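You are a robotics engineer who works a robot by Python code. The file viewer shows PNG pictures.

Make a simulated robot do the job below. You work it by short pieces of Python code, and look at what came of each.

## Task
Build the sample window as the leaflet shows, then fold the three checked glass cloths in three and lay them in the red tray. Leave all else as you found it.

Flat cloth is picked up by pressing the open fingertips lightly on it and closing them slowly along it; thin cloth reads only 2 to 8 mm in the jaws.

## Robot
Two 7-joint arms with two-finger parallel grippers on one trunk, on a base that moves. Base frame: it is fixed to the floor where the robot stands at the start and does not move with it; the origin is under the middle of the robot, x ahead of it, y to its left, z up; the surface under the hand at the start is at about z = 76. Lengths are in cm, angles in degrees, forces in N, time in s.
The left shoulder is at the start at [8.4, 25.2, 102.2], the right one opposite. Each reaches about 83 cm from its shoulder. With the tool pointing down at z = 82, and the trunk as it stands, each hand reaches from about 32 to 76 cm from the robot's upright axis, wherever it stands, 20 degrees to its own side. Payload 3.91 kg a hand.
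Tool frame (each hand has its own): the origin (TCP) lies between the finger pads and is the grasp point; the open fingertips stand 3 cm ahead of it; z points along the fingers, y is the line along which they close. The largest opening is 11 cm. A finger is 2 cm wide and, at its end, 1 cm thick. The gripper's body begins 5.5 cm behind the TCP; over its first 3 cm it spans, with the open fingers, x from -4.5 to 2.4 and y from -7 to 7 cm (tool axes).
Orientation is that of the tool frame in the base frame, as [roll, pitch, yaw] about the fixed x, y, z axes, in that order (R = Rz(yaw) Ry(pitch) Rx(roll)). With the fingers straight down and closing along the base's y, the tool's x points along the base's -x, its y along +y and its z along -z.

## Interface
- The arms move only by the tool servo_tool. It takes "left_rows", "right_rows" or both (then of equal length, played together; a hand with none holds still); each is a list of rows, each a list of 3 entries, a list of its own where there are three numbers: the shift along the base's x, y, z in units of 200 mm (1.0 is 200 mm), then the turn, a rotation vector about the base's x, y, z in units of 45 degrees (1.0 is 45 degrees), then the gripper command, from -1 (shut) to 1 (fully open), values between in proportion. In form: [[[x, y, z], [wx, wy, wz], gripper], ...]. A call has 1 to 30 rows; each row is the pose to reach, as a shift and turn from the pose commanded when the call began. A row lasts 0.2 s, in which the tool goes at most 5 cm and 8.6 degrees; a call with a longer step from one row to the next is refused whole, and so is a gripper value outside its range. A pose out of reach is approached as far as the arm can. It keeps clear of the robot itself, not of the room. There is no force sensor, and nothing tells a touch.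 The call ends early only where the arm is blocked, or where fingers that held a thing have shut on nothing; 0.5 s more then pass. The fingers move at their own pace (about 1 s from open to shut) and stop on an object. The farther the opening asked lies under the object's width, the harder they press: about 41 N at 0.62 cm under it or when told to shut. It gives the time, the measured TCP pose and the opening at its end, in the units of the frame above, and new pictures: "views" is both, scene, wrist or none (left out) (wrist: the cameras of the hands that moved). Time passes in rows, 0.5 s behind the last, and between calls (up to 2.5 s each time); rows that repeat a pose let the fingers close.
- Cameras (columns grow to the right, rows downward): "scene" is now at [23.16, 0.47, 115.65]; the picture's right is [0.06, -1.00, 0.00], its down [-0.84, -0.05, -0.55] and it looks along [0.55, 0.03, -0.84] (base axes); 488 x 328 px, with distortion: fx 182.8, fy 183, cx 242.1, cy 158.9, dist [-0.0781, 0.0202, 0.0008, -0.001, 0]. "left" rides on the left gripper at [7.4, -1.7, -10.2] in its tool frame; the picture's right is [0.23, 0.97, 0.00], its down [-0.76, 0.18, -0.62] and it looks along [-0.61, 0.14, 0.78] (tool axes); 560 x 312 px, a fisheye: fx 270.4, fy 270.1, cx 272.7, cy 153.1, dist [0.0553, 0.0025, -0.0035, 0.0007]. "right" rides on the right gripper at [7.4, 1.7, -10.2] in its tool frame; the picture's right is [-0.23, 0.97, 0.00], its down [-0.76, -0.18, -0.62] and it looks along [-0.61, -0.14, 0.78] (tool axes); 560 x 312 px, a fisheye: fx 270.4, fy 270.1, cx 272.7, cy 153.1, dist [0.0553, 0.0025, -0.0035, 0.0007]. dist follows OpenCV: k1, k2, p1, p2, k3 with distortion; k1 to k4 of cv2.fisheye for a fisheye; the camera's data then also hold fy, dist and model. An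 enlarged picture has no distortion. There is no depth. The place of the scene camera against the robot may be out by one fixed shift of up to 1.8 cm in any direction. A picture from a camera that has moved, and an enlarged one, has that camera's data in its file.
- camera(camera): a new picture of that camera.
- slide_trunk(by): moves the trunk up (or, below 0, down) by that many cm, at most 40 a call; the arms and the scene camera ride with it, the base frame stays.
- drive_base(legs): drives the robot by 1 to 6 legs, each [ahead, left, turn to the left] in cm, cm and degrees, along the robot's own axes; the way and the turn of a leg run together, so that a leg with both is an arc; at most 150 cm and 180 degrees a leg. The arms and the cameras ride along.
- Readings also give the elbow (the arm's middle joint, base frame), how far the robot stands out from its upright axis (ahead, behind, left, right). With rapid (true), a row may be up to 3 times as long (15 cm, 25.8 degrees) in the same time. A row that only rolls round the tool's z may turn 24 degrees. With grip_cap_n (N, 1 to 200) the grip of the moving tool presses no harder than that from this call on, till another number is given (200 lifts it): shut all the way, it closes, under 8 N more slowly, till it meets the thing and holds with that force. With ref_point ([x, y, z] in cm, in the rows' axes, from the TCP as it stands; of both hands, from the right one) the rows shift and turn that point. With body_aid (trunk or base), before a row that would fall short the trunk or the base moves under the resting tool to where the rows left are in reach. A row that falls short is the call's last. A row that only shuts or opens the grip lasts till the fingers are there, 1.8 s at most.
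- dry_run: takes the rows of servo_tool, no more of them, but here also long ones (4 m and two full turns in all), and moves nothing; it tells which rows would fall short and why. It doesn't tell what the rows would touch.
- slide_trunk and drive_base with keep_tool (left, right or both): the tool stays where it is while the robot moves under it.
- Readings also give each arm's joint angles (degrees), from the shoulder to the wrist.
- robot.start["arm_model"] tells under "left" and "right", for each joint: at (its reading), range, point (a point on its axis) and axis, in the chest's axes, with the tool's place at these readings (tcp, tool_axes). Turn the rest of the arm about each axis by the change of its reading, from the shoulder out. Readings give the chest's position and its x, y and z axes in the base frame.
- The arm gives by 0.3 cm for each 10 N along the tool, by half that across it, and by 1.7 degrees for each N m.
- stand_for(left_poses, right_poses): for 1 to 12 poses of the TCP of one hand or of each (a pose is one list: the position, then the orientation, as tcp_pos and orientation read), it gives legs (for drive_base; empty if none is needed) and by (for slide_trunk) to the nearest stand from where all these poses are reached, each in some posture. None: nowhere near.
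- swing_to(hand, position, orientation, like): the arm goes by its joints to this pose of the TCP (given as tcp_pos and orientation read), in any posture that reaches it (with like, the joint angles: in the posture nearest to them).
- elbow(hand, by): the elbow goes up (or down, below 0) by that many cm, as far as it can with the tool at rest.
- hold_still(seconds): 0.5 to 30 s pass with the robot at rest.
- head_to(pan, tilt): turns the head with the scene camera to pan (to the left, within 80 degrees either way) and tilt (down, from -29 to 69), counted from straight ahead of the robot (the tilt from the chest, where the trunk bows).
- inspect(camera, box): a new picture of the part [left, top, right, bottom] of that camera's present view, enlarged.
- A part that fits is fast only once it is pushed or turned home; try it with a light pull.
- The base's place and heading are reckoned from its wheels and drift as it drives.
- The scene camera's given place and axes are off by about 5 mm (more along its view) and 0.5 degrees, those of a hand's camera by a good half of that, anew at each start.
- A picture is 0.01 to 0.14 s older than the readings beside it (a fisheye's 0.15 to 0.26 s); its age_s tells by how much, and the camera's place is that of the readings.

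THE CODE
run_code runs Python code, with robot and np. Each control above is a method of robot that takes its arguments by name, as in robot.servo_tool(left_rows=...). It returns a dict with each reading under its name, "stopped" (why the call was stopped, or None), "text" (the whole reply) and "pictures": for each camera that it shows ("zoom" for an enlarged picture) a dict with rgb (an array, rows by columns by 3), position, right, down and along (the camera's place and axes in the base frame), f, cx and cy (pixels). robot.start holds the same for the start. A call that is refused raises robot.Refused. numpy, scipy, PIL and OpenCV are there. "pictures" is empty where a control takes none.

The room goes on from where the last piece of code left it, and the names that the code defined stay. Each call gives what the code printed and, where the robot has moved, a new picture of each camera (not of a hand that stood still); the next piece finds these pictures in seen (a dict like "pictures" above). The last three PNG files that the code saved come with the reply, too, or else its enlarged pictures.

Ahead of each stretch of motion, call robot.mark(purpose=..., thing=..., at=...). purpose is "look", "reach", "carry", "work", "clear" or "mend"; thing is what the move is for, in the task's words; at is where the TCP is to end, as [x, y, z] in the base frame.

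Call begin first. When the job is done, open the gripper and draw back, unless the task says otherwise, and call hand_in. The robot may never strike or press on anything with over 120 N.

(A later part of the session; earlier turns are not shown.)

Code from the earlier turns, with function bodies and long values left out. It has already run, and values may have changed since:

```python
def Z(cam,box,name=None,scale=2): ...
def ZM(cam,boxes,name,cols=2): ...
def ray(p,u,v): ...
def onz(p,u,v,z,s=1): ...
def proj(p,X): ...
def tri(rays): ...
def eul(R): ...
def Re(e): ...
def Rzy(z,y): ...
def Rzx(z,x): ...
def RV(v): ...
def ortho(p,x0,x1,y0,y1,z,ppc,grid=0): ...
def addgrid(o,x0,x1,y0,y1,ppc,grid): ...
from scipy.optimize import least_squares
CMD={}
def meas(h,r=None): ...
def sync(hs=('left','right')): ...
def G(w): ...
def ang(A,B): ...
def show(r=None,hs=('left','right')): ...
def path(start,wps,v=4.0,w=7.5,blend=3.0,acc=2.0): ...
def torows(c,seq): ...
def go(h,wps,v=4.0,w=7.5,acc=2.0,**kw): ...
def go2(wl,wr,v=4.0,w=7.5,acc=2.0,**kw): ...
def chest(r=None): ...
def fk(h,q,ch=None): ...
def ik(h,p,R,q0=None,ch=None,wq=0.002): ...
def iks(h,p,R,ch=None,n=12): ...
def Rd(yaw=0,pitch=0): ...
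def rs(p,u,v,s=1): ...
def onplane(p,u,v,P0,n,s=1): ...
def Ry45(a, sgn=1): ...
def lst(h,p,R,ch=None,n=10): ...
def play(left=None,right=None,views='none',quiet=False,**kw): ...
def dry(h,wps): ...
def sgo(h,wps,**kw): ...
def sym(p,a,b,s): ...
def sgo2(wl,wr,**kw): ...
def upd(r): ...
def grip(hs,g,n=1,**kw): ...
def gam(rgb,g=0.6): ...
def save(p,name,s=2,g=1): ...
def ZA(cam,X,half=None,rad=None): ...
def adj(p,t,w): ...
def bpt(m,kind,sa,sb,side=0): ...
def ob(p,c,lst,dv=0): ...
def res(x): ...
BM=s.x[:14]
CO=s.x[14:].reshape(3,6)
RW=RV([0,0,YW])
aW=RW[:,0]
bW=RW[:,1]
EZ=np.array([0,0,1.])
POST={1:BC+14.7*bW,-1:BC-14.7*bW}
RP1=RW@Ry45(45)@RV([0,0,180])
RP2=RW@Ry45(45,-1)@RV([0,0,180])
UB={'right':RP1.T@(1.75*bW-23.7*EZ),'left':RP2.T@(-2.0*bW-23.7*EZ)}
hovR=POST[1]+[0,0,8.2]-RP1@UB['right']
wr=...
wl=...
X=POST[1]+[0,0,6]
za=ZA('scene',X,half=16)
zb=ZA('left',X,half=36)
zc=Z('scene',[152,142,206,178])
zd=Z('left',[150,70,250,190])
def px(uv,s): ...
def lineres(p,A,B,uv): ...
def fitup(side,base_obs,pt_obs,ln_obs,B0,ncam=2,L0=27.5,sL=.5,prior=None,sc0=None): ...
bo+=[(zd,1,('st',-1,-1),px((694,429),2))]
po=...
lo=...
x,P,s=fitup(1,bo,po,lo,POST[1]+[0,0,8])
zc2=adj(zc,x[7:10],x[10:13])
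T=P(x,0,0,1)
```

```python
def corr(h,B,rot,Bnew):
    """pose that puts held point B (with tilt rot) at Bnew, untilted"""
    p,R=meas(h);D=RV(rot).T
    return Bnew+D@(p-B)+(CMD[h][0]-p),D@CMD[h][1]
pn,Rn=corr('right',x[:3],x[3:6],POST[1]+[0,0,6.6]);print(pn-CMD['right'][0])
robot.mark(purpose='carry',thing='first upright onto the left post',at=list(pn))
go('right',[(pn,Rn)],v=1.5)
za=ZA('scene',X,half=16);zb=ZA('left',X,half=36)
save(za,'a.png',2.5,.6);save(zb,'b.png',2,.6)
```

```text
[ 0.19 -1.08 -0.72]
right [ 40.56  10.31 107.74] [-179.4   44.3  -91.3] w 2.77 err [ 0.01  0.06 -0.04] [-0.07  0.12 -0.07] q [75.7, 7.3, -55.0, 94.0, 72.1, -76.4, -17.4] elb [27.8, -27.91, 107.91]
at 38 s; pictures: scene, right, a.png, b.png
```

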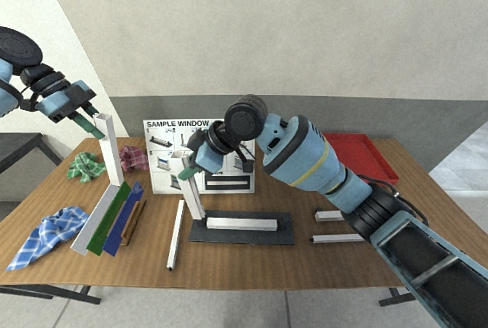

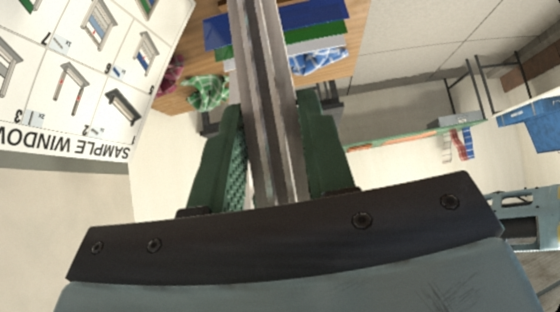

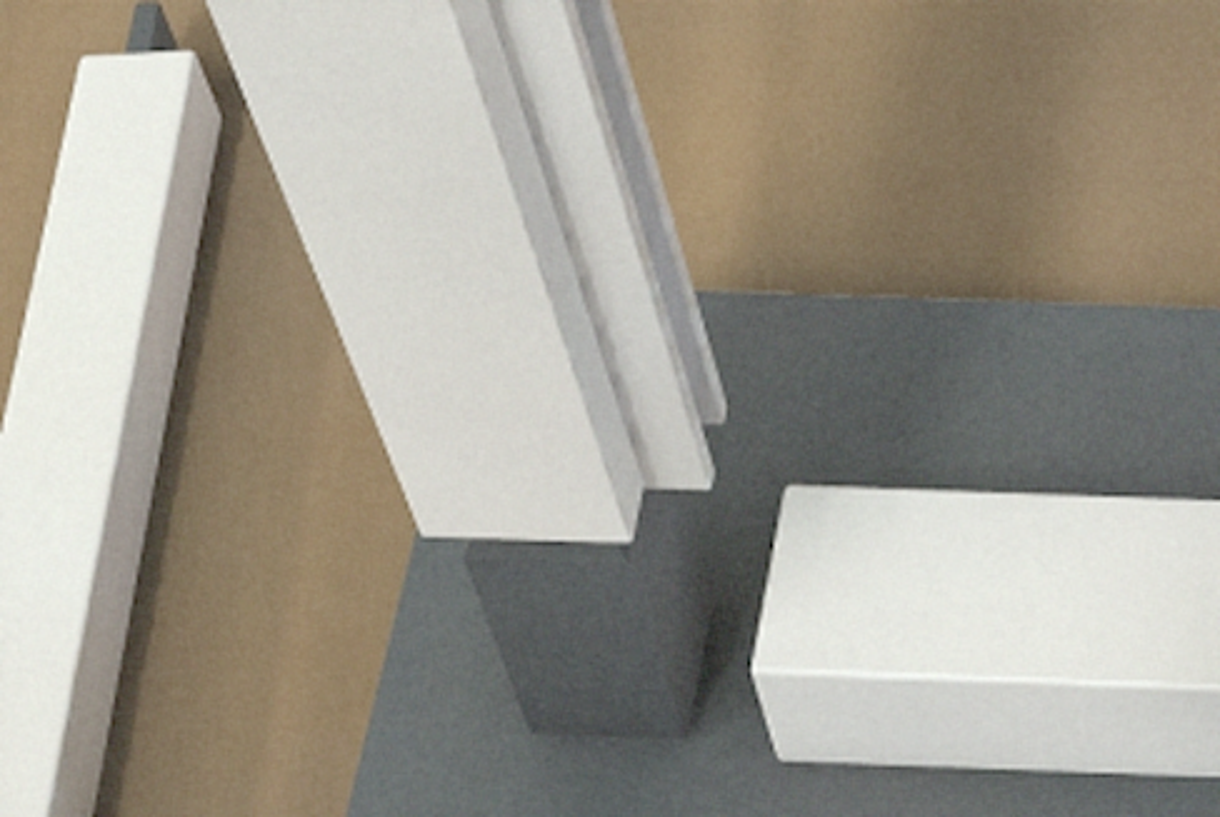

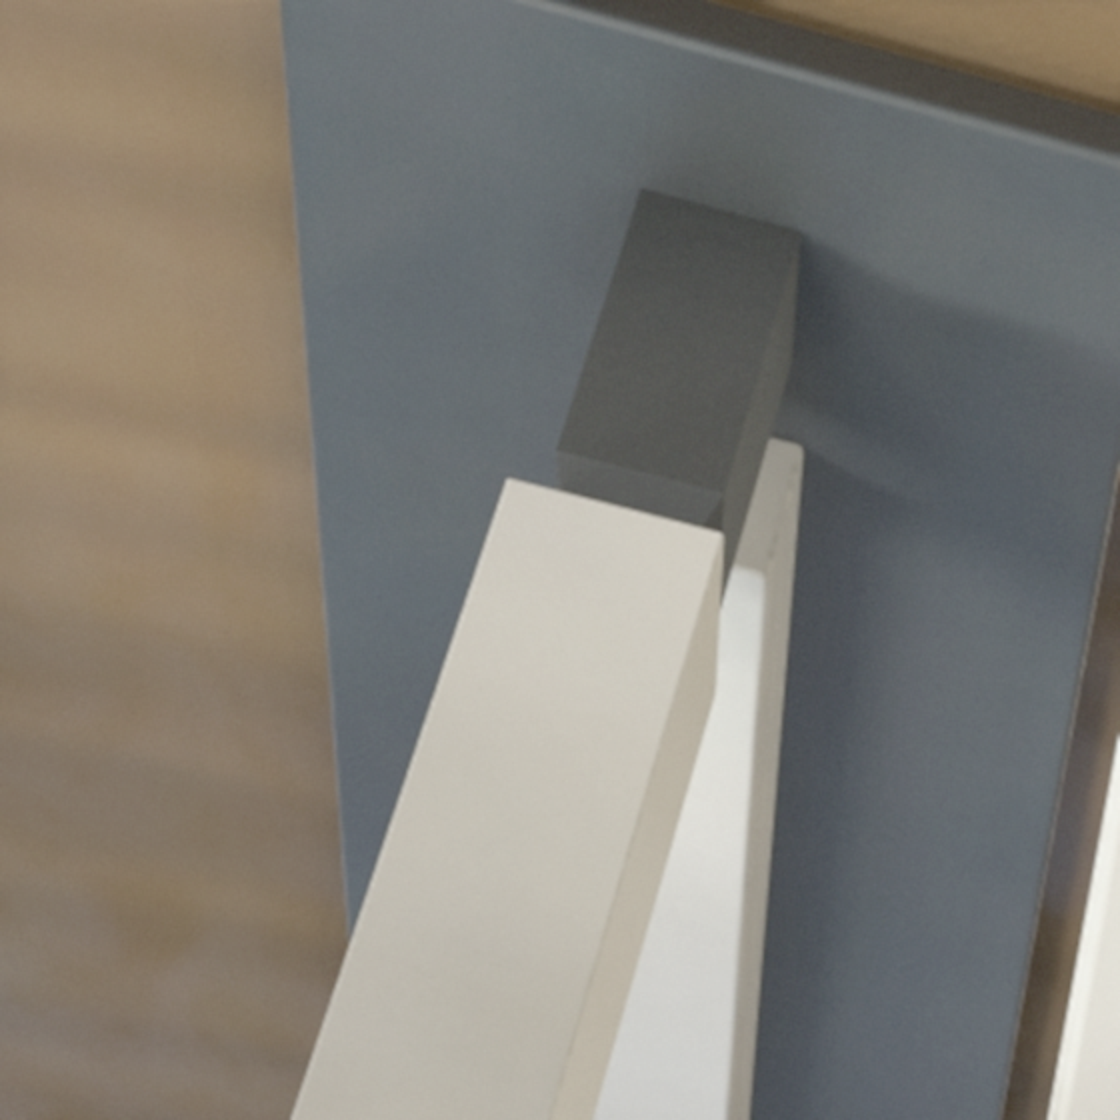

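```python
bo=[(za,0,k,px(uv,2.5)) for k,uv in [(('pb',-1,1,1),(531,733)),(('pb',-1,-1,1),(689,738)),(('st',1,1),(784,486)),(('st',-1,1),(750,667)),(('sb',-1,1),(777,759))]]
bo+=[(zb,1,k,px(uv,2)) for k,uv in [(('pb',-1,1,1),(641,189)),(('pb',1,1,1),(801,233)),(('ps',-1,1,1),(558,450)),(('ps',1,1,1),(723,493)),(('sb',1,1),(803,447))]]
po=[(za,0,(-1.4,1.4,0),px((421,535),2.5)),(za,0,(-1.4,-1.4,0),px((632,542),2.5)),(zb,1,(-1.4,1.4,0),px((507,477),2)),(zb,1,(1.4,1.4,0),px((724,533),2))]
lo=[(zb,1,(-1.4,1.4),px((291,1119),2)),(za,0,(-1.4,1.4),px((207,0),2.5)),(za,0,(-1.4,-1.4),px((450,0),2.5))]
x,P,s=fitup(1,bo,po,lo,POST[1]+[0,0,6.6],L0=28.2,sL=.05)
```

```text
bottom rel post (a,b,z) [-0.04  0.09  6.51] rot [ 0.2  -0.18  1.25] L 28.2 sd [0.02 0.03 0.03 0.26 0.29 0.57 0.05]
cams [np.float64(0.29), np.float64(-0.95), np.float64(0.24), np.float64(0.04), np.float64(-0.23), np.float64(0.16), np.float64(-0.08), np.float64(-0.31), np.float64(0.67), np.float64(0.3), np.float64(0.39), np.float64(-0.02)] max res 1.9
at 38 s; pictures: none, as the robot has not moved
```

```python
pI=CMD['right'][0]+[0.04,-0.09,0]
robot.mark(purpose='work',thing='first upright down the left post',at=list(pI+[0,0,-6.5]))
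go('right',[(pI+[0,0,-1.5],None,None,.6),(pI+[0,0,-5.3],None)],v=1.0)
za=ZA('scene',X-[0,0,3],half=16);zb=ZA('left',X-[0,0,3],half=36)
save(za,'a.png',2,.6);save(zb,'b.png',1.5,.6)
```

```text
right [ 40.62  10.25 102.43] [-179.6   44.4  -91.3] w 2.77 err [ 0.03  0.09 -0.05] [0.03 0.27 0.07] q [70.6, 8.3, -57.2, 92.6, 69.6, -72.2, -21.4] elb [26.3, -28.51, 105.21]
at 40 s; pictures: scene, right, a.png, b.png
```

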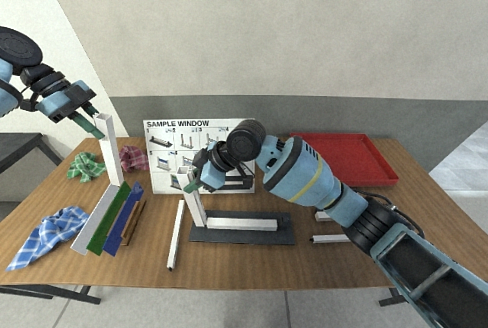

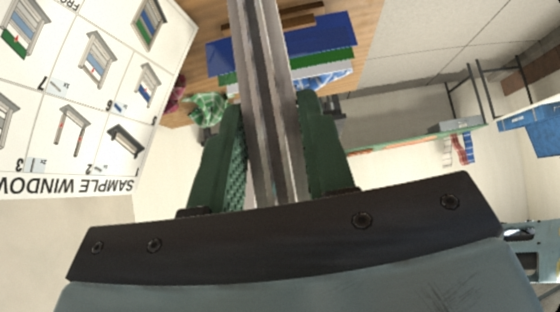

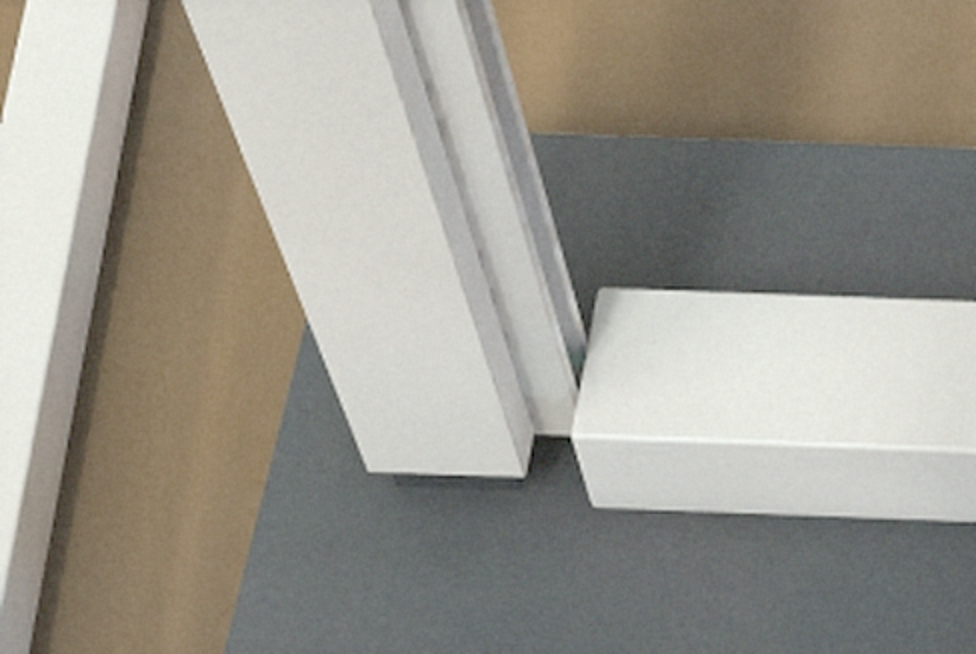

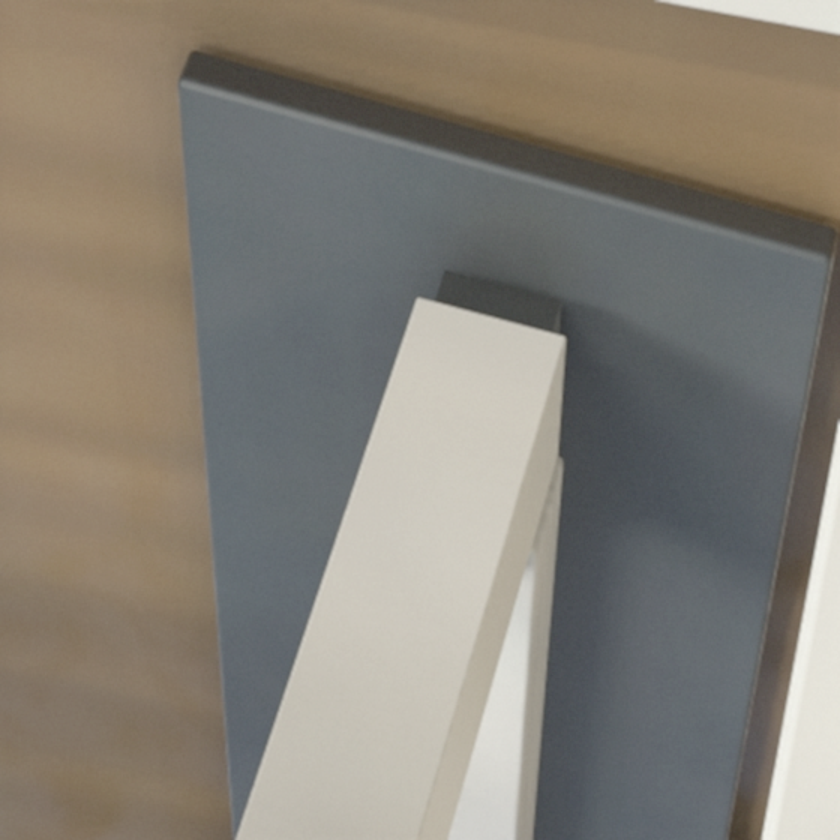

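```python
robot.mark(purpose='work',thing='press first upright home',at=list(pI+[0,0,-6.5]))
go('right',[(pI+[0,0,-7.4],None)],v=0.6)
za=ZA('scene',X-[0,0,3],half=16);zb=ZA('left',X-[0,0,3],half=36)
save(za,'a.png',2,.6);save(zb,'b.png',1.5,.6)
```

```text
right [ 40.57  10.18 101.34] [-179.4   44.7  -91.2] w 2.77 err [-0.02  0.02  0.96] [0.33 0.12 0.03] q [69.4, 8.5, -57.6, 92.1, 69.1, -71.0, -22.6] elb [25.91, -28.61, 104.68]
at 42 s; pictures: scene, right, a.png, b.png
```

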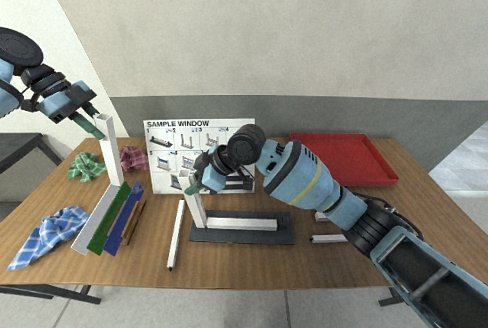

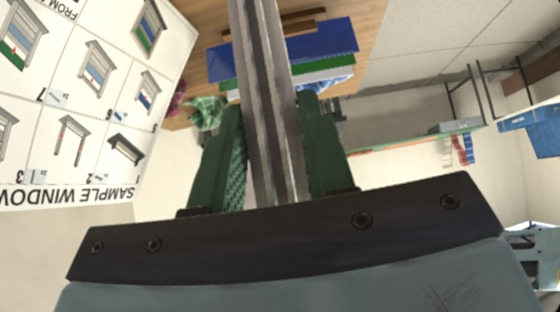

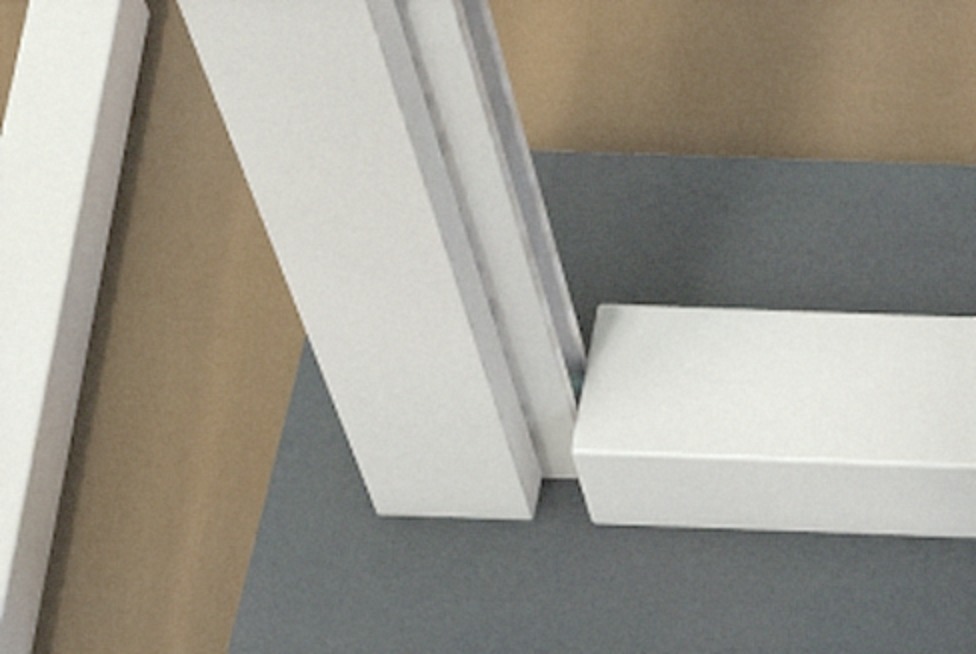

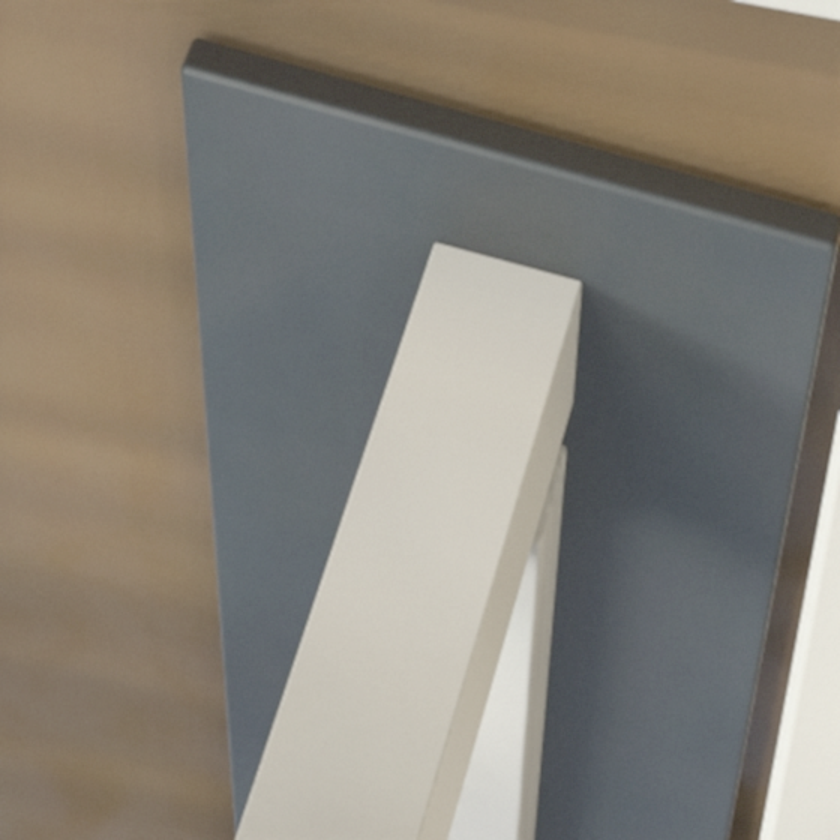

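```python
pS=meas('right')[0].copy();pS[:2]=CMD['right'][0][:2]
robot.mark(purpose='work',thing='light pull on the first upright',at=list(pS+[0,0,.3]))
go('right',[(pS+[0,0,0.35],None)],v=0.7)
za=ZA('scene',X-[0,0,3],half=16);zb=ZA('left',X-[0,0,3],half=36)
save(za,'a.png',2,.6);save(zb,'b.png',1.5,.6)
```

```text
right [ 40.62  10.21 101.61] [-179.5   44.6  -91.3] w 2.77 err [ 0.03  0.05 -0.08] [0.23 0.19 0.  ] q [70.2, 8.9, -58.2, 92.3, 69.8, -70.7, -22.0] elb [26.09, -28.68, 105.11]
at 43 s; pictures: scene, a.png, b.png
```

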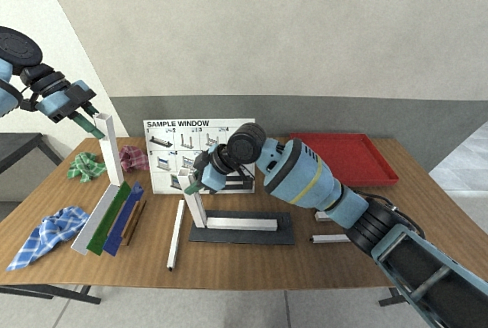

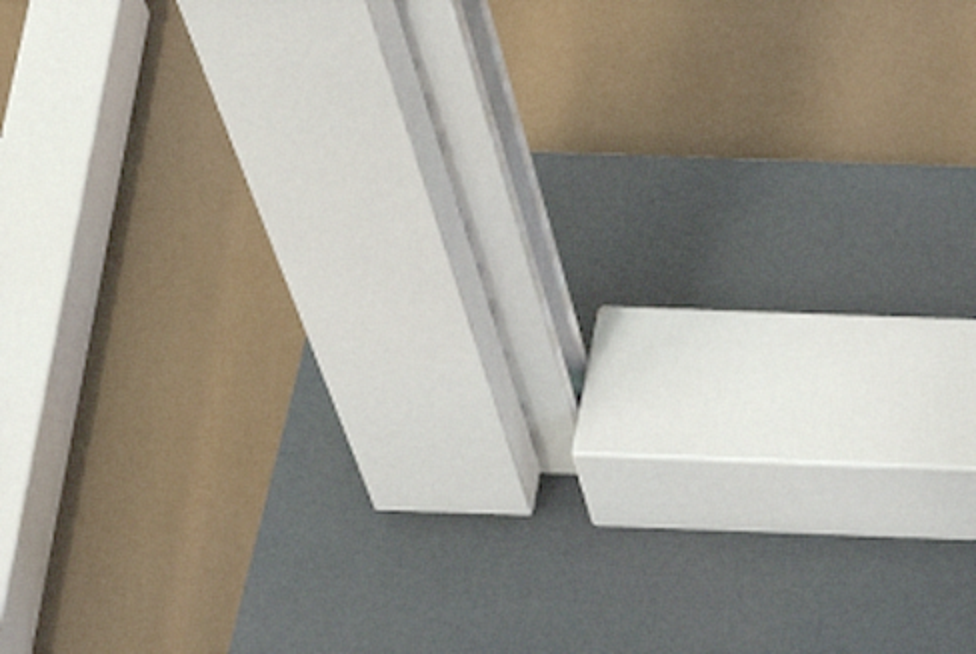

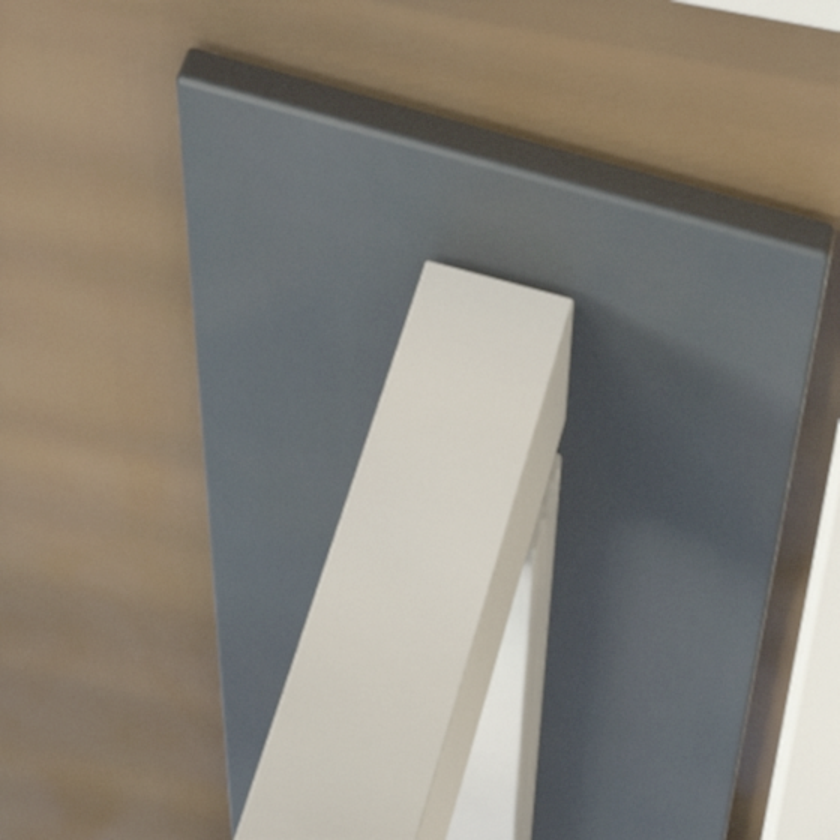

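```python
go('right',[(pS+[0,0,0.9],None)],v=0.5)
za=ZA('scene',X-[0,0,3],half=16);zb=ZA('left',X-[0,0,3],half=36)
save(za,'a.png',2,.6);save(zb,'b.png',1.5,.6)
```

```text
right [ 40.58  10.26 102.21] [-179.4   44.5  -91.2] w 2.77 err [-0.01  0.1  -0.03] [0.13 0.12 0.03] q [70.7, 8.7, -58.0, 92.6, 69.8, -71.2, -21.4] elb [26.29, -28.69, 105.41]
at 44 s; pictures: scene, right, a.png, b.png
```

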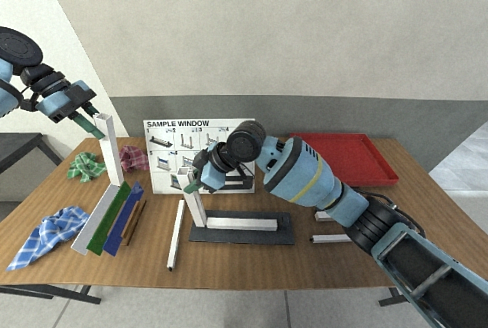

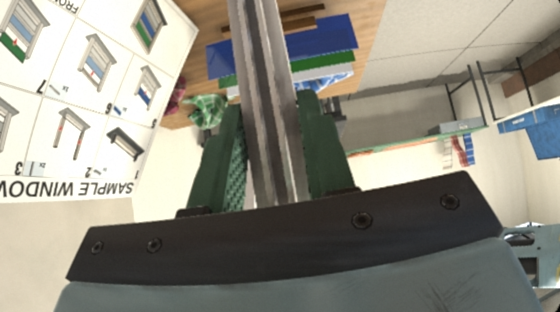

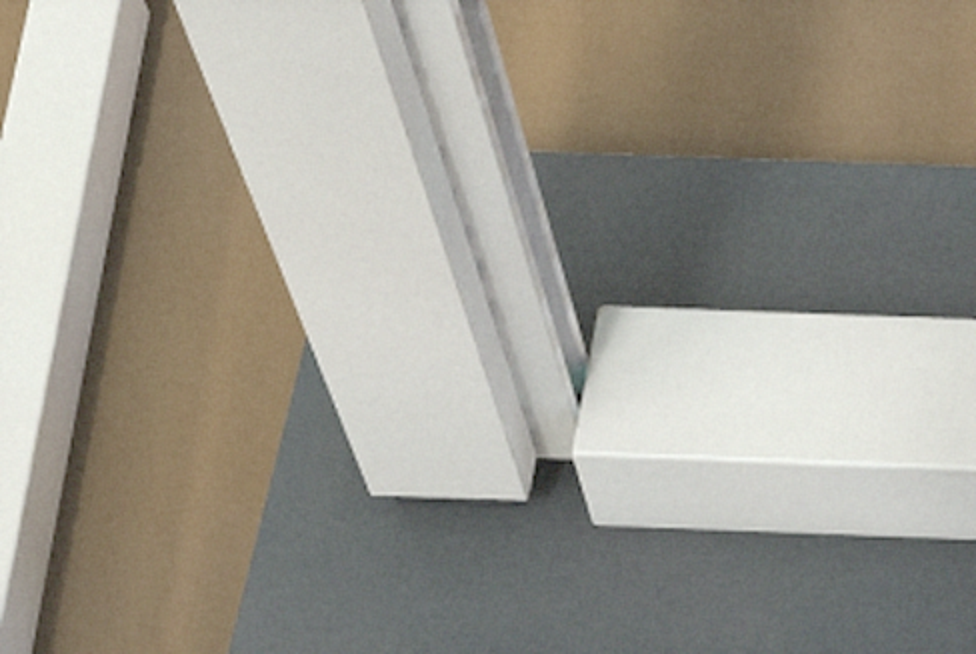

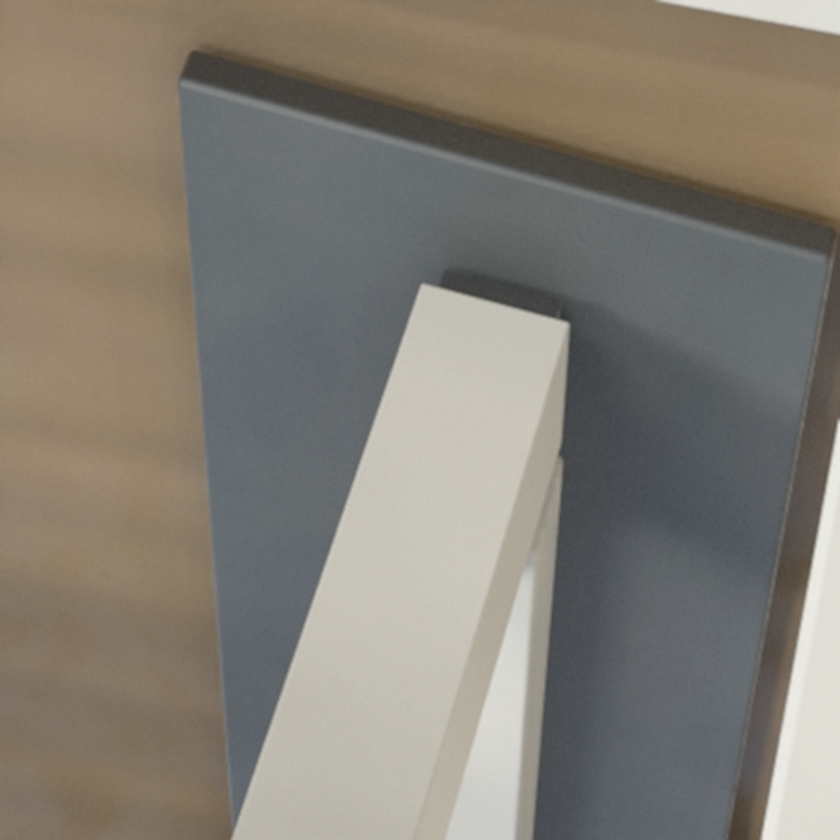

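```python
robot.mark(purpose='work',thing='lift first upright clear and press it home again',at=list(pS))
pS=pS+[0,-0.04,0]
go('right',[(pS+[0,0,6.6],None)],v=2.0,quiet=True)
go('right',[(pS+[0,0,5],None,None,.5),(pS+[0,0,0.6],None),(pS+[0,0,-1.55],None,None,.5)],v=1.4)
zb=ZA('left',X-[0,0,3],half=30);save(zb,'a.png',1.5,.6)
robot.mark(purpose='work',thing='light pull on the first upright',at=list(pS+[0,0,.4]))
go('right',[(pS+[0,0,0.4],None)],v=0.8)
zb=ZA('left',X-[0,0,3],half=30);save(zb,'b.png',1.5,.6)
```

```text
right [ 40.53  10.15 101.34] [-178.9   45.3  -90.8] w 2.77 err [-0.06  0.03  1.55] [ 0.92 -0.25  0.08] q [69.2, 8.9, -57.9, 92.3, 69.3, -69.9, -22.9] elb [25.82, -28.8, 104.71]
right [ 40.63  10.24 101.69] [-179.2   45.   -91.1] w 2.77 err [ 0.04  0.12 -0.05] [ 0.62 -0.03 -0.01] q [69.8, 8.8, -57.6, 92.5, 69.3, -70.7, -22.2] elb [26.0, -28.69, 104.9]
at 49 s; pictures: scene, right, a.png, b.png
```

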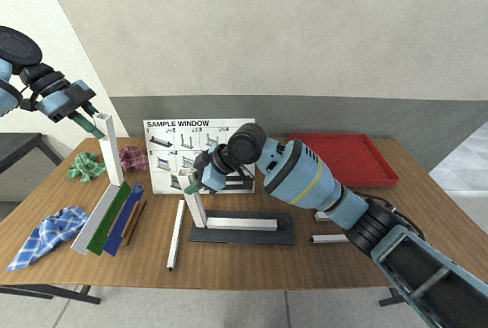

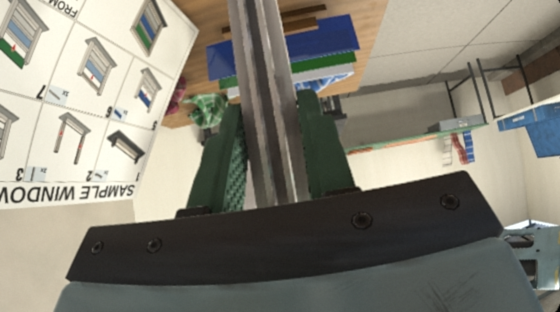

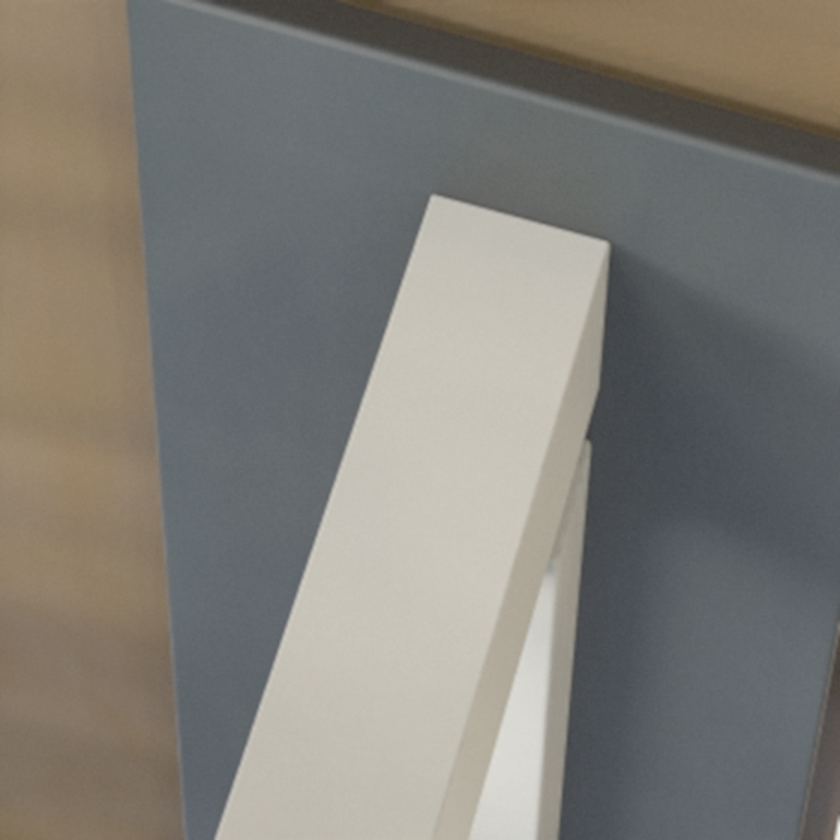

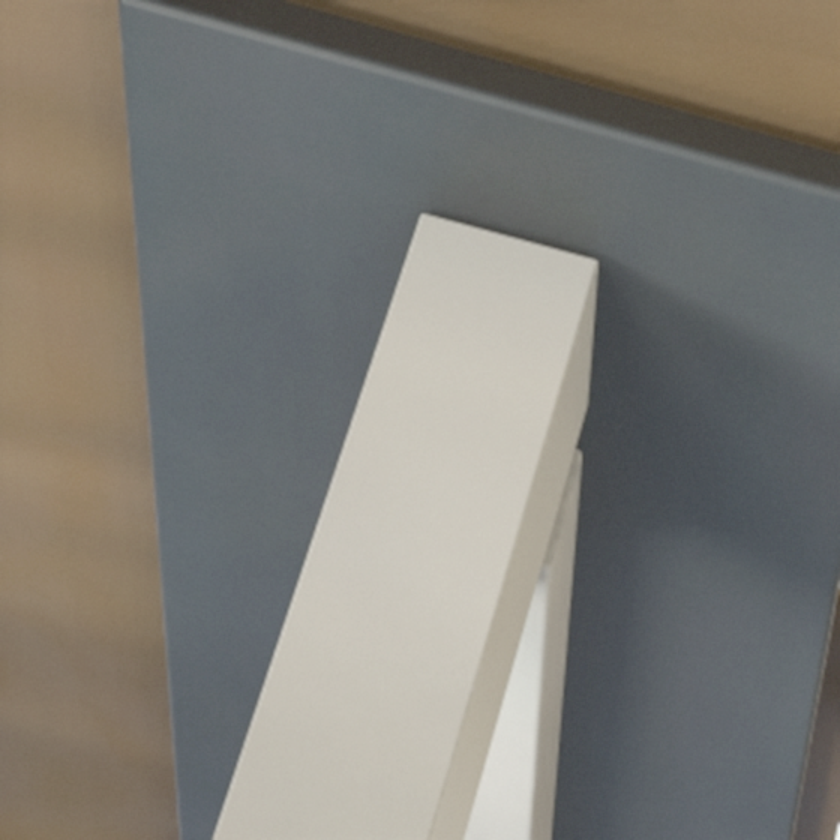

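```python
robot.mark(purpose='clear',thing='first upright',at=[46,-38,98])
go('right',[(pS+[0,0,-0.3],None)],v=1,quiet=True)
grip(['right'],G(6),quiet=True)
RRv=RV([-20,0,0])@RP1
UB['left']=RP2.T@(-2.9*bW-24.6*EZ)
hovL=POST[-1]+[0,0,8.0]-RP2@UB['left'];print(hovL)
wr=[(pS+[0,-4,5],RP1,G(7),.7),([42,-15,106],RV([-8,0,0])@RP1,G(9)),([46,-39,98],RRv,1)]
wl=[([50,35,113],None,None,.12),([50,6,112.5],RP2),(hovL+[4,3,2],RP2),(hovL,RP2,None,.6)]
robot.mark(purpose='carry',thing='second upright to the right post',at=list(hovL))
sgo2(wl,wr)
X=POST[-1]+[0,0,6]
za=ZA('scene',X,half=16);zb=ZA('right',X,half=42)
save(za,'a.png',2.5,.6);save(zb,'b.png',2,.6)
```

```text
[ 39.45 -13.4  109.2 ]
DRY left hand would fall short: row 15, 16, 17, 18, 19, 20, 21 (row 15: the arm would meet the other arm; short by 0.9 cm and 0.0 degrees; the last pose is in reach with the trunk moved by -5.0 cm; with body_aid the robot looks for a place from which the rows are in reach)
Traceback (most recent call last):
  File "code41", line 11, in <module>
    sgo2(wl,wr)
    ~~~~^^^^^^^
  File "code21", line 3, in sgo2
    if wl: assert dry('left',wl),'dry left'
                  ~~~^^^^^^^^^^^
AssertionError: dry left
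at 51 s; pictures: scene, right
```

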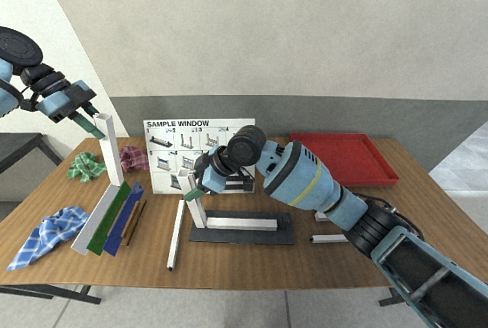

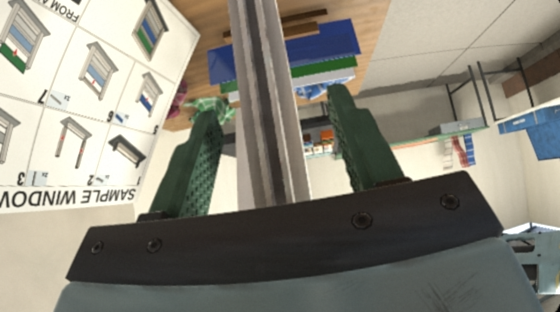

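```python
def dry2(wl,wr,**kw):
    seqs={h:path(CMD[h],w,v=4,w=7.5) for h,w in (('left',wl),('right',wr)) if w}
    N=max(map(len,seqs.values()))
    idx=np.linspace(0,N-1,min(N,30)).round().astype(int)
    t=robot.dry_run(**{h+'_rows':torows(CMD[h],[s[min(i,len(s)-1)] for i in idx]) for h,s in seqs.items()})['text']
    ok=t.startswith('every row')
    if not ok: print('DRY',t)
    return ok
def sgo2(wl,wr,**kw):
    assert dry2(wl,wr),'dry'
    return go2(wl,wr,**kw)
sgo2(wl,wr)
X=POST[-1]+[0,0,6]
za=ZA('scene',X,half=16);zb=ZA('right',X,half=42)
save(za,'a.png',2.5,.6);save(zb,'b.png',2,.6)
```

```text
left [ 39.5  -13.41 109.18] [-179.8   45.    87.8] w 2.77 err [ 0.05 -0.01 -0.02] [ 0.01  0.14 -0.25] q [92.2, 12.5, -74.3, 92.5, 90.5, -59.7, -17.4] elb [30.41, 28.72, 116.28]
right [ 45.99 -39.    98.  ] [-179.    25.   -91.4] w 10.75 err [-0.01  0.    0.  ] [-0.02 -0.19  0.14] q [65.2, 54.8, -41.5, 81.3, 89.7, -91.2, -71.2] elb [15.3, -52.2, 111.19]
at 55 s; pictures: scene, right, left, a.png, b.png
```

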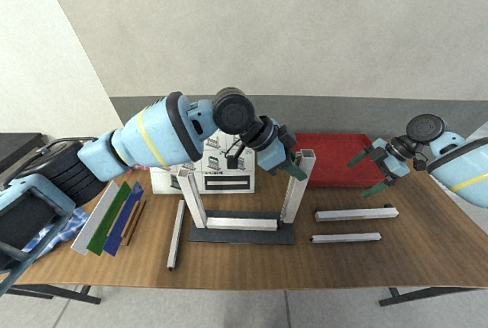

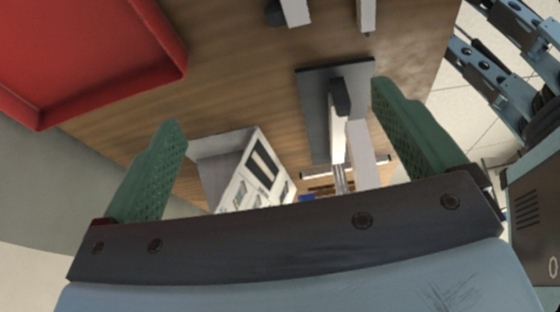

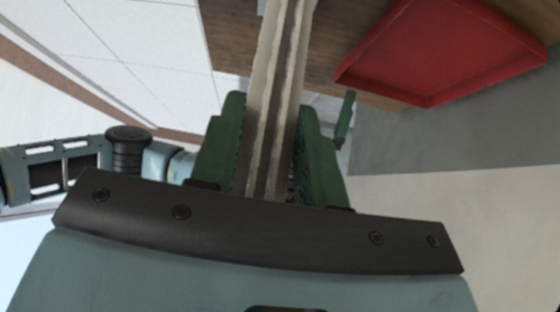

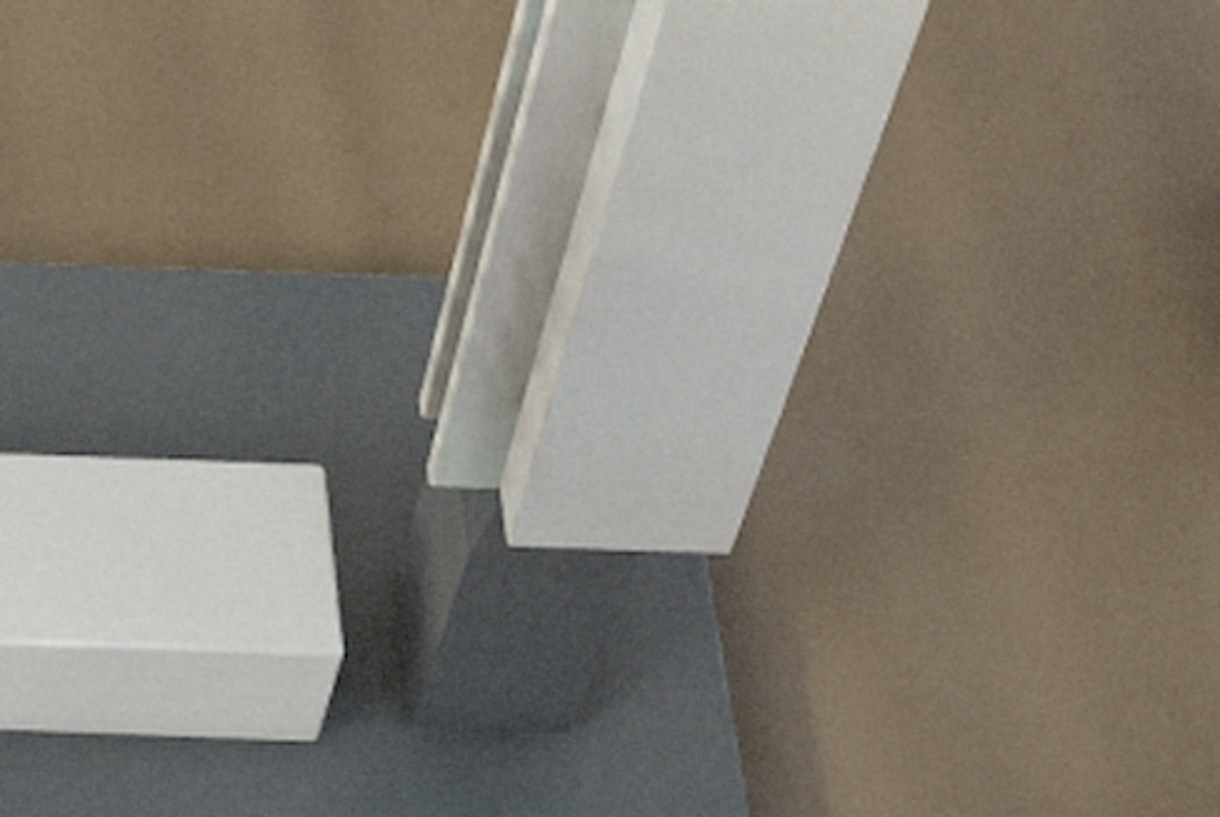

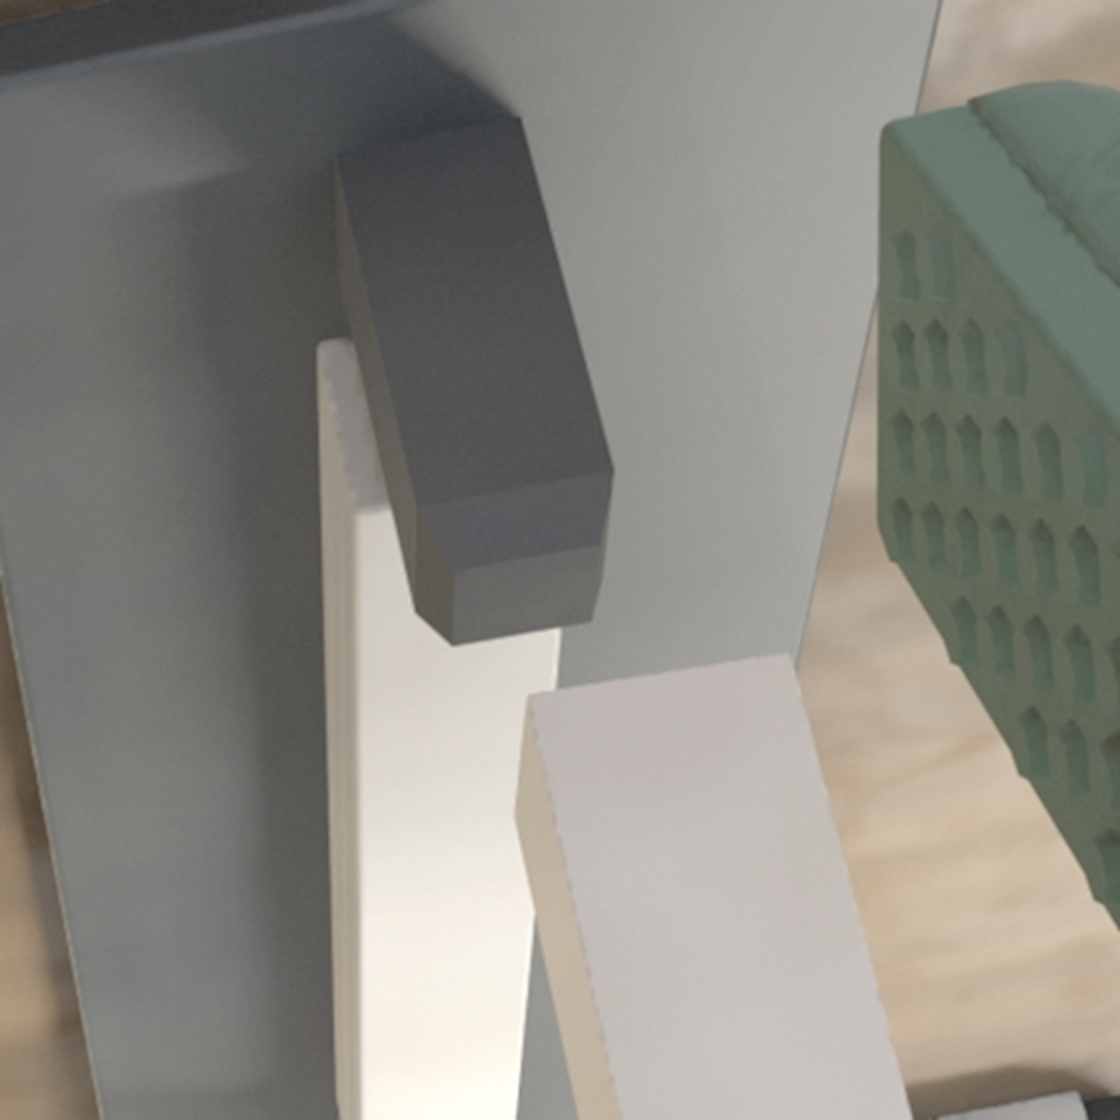

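```python
zc=Z('scene',[280,140,334,176]);zd=Z('right',[320,110,400,195])
save(zc,'a.png',2.5,1);save(zd,'b.png',1.5,.8)
```

```text
at 55 s; pictures: a.png, b.png
```

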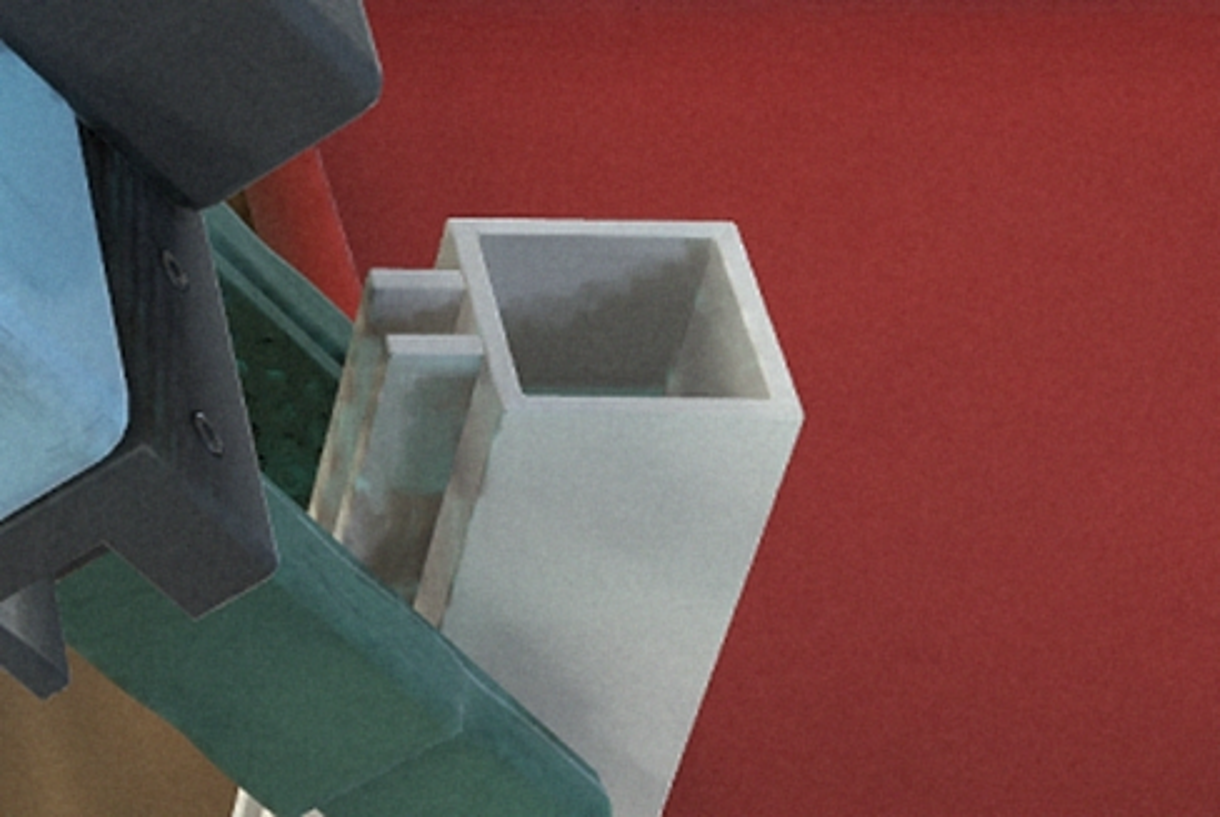

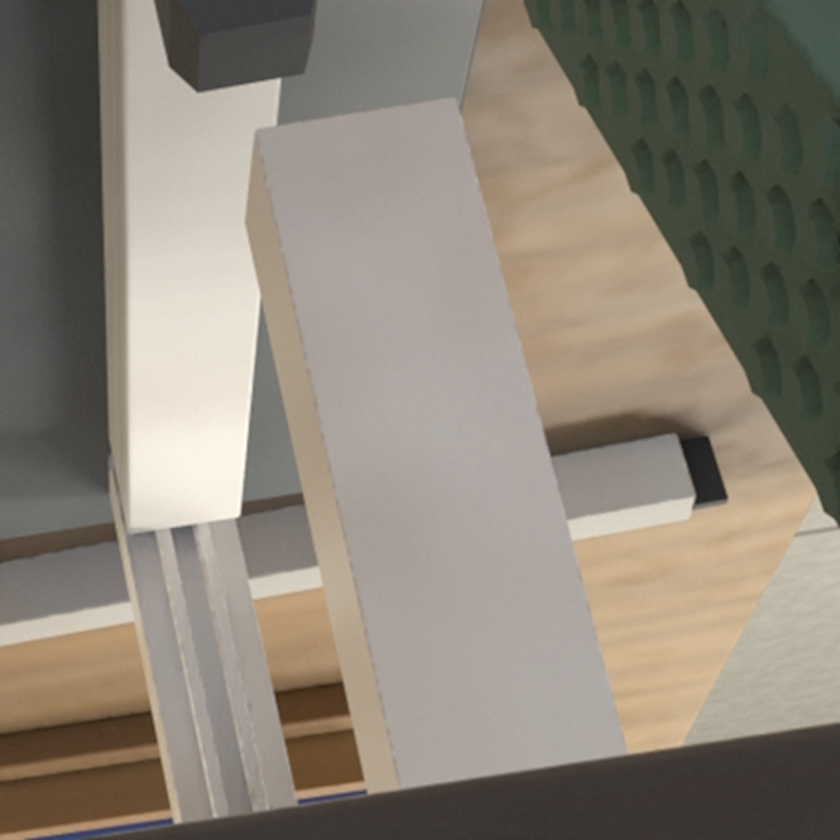

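```python
bo=[(za,0,k,px(uv,2.5)) for k,uv in [(('pb',-1,-1,-1),(570,731)),(('st',1,-1),(324,464)),(('st',-1,-1),(345,654)),(('sb',-1,-1),(318,741))]]
bo+=[(zb,1,k,px(uv,2)) for k,uv in [(('pb',-1,-1,-1),(521,117)),(('pb',1,-1,-1),(335,156)),(('ps',-1,-1,-1),(613,469)),(('ps',1,-1,-1),(418,505)),(('ps',1,1,-1),(416,612)),(('pt',1,-1,-1),(456,570)),(('pt',1,1,-1),(455,645)),(('pt',-1,1,-1),(591,621)),(('pt',-1,-1,-1),(603,545)),(('sb',1,-1),(317,343))]]
bo+=[(zd,1,('st',-1,1),px((241,517),1.5)),(zd,1,('st',1,1),px((130,532),1.5))]
po=[(za,0,(-1.4,-1.4,0),px((508,545),2.5)),(za,0,(-1.4,1.4,0),px((731,553),2.5)),(zb,1,(1.4,1.4,0),px((528,695),2)),(zb,1,(-1.4,1.4,0),px((791,653),2)),(zb,1,(1.4,-1.4,0),px((515,817),2))]
po+=[(zc,0,k,px(uv,2.5)) for k,uv in [((-1.4,1.4,1),(805,417)),((-1.4,-1.4,1),(505,411)),((1.4,-1.4,1),(450,218)),((1.4,1.4,1),(735,222))]]
lo=[(zd,1,(-1.4,1.4),px((628,752),1.5)),(zd,1,(1.4,1.4),px((400,788),1.5))]
x,P,s=fitup(-1,bo,po,lo,POST[-1]+[0,0,8],L0=28.2,sL=.2);print(s.fun.round(1))
pn,Rn=corr('left',x[:3],x[3:6],POST[-1]+[0,0,6.6]);print(pn-CMD['left'][0])
def armgap(h,q,Q):
    pts=fk(h,q)[2];A=np.r_[np.linspace(pts[1],pts[3],15),np.linspace(pts[3],pts[5],15)];Q=np.atleast_2d(Q)
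    return np.linalg.norm(A[:,None]-Q[None],axis=2).min().round(1)
q,e=ik('left',pn-[0,0,7],Rn,wq=.01);print(q,fk('left',q)[2][3],armgap('left',q,POST[1]+[-1.4,-1.4,28.2]))
```

```text
bottom rel post (a,b,z) [-0.95 -0.18  8.42] rot [-1.16  0.93 -0.25] L 28.34 sd [0.02 0.03 0.02 0.14 0.15 0.31 0.1 ]
cams [np.float64(0.52), np.float64(-0.97), np.float64(0.29), np.float64(0.06), np.float64(-0.05), np.float64(0.18), np.float64(-0.18), np.float64(-0.38), np.float64(-0.13), np.float64(0.48), np.float64(-0.01), np.float64(-0.15)] max res 2.6
[-0.3  1.3  1.1  1.3  0.2  0.5  0.1  1.  -1.6 -0.4  0.8 -1.5 -0.3  2.
  0.5  2.   0.5  0.4  0.1  0.3 -0.7  0.3 -0.3 -0.  -2.2 -0.2  1.1 -2.6
 -0.7  0.3  0.5  1.6 -0.1 -1.8 -1.1 -2.2  1.3 -0.2 -0.7 -0.1  2.  -1.6
  0.2 -0.2 -0.1  0.3 -0.   0.1  0.1 -0.   1.3 -1.2  1.   0.   0.1 -0.3
  0.9  0.5 -0.5 -1.1 -0.4  1.6 -0.  -0.5  0.7]
[ 0.55 -0.34 -1.75]
[ 85.34  11.89 -79.54  89.21  84.58 -53.83 -21.54] [ 29.35  28.23 112.13] 9.2
at 55 s; pictures: none, as the robot has not moved
```

```python
robot.mark(purpose='carry',thing='second upright onto the right post',at=list(pn))
go('left',[(pn,Rn)],v=1.5)
za=ZA('scene',X,half=16);zb=ZA('right',X,half=42)
save(za,'a.png',2.5,.6);save(zb,'b.png',2,.6)
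```

```text
left [ 40.07 -13.71 107.36] [178.8  43.8  87.3] w 2.77 err [ 0.07  0.03 -0.09] [ 0.    0.02 -0.02] q [91.4, 11.7, -75.7, 91.1, 88.3, -59.1, -17.9] elb [30.3, 28.2, 115.7]
at 57 s; pictures: scene, left, a.png, b.png
```

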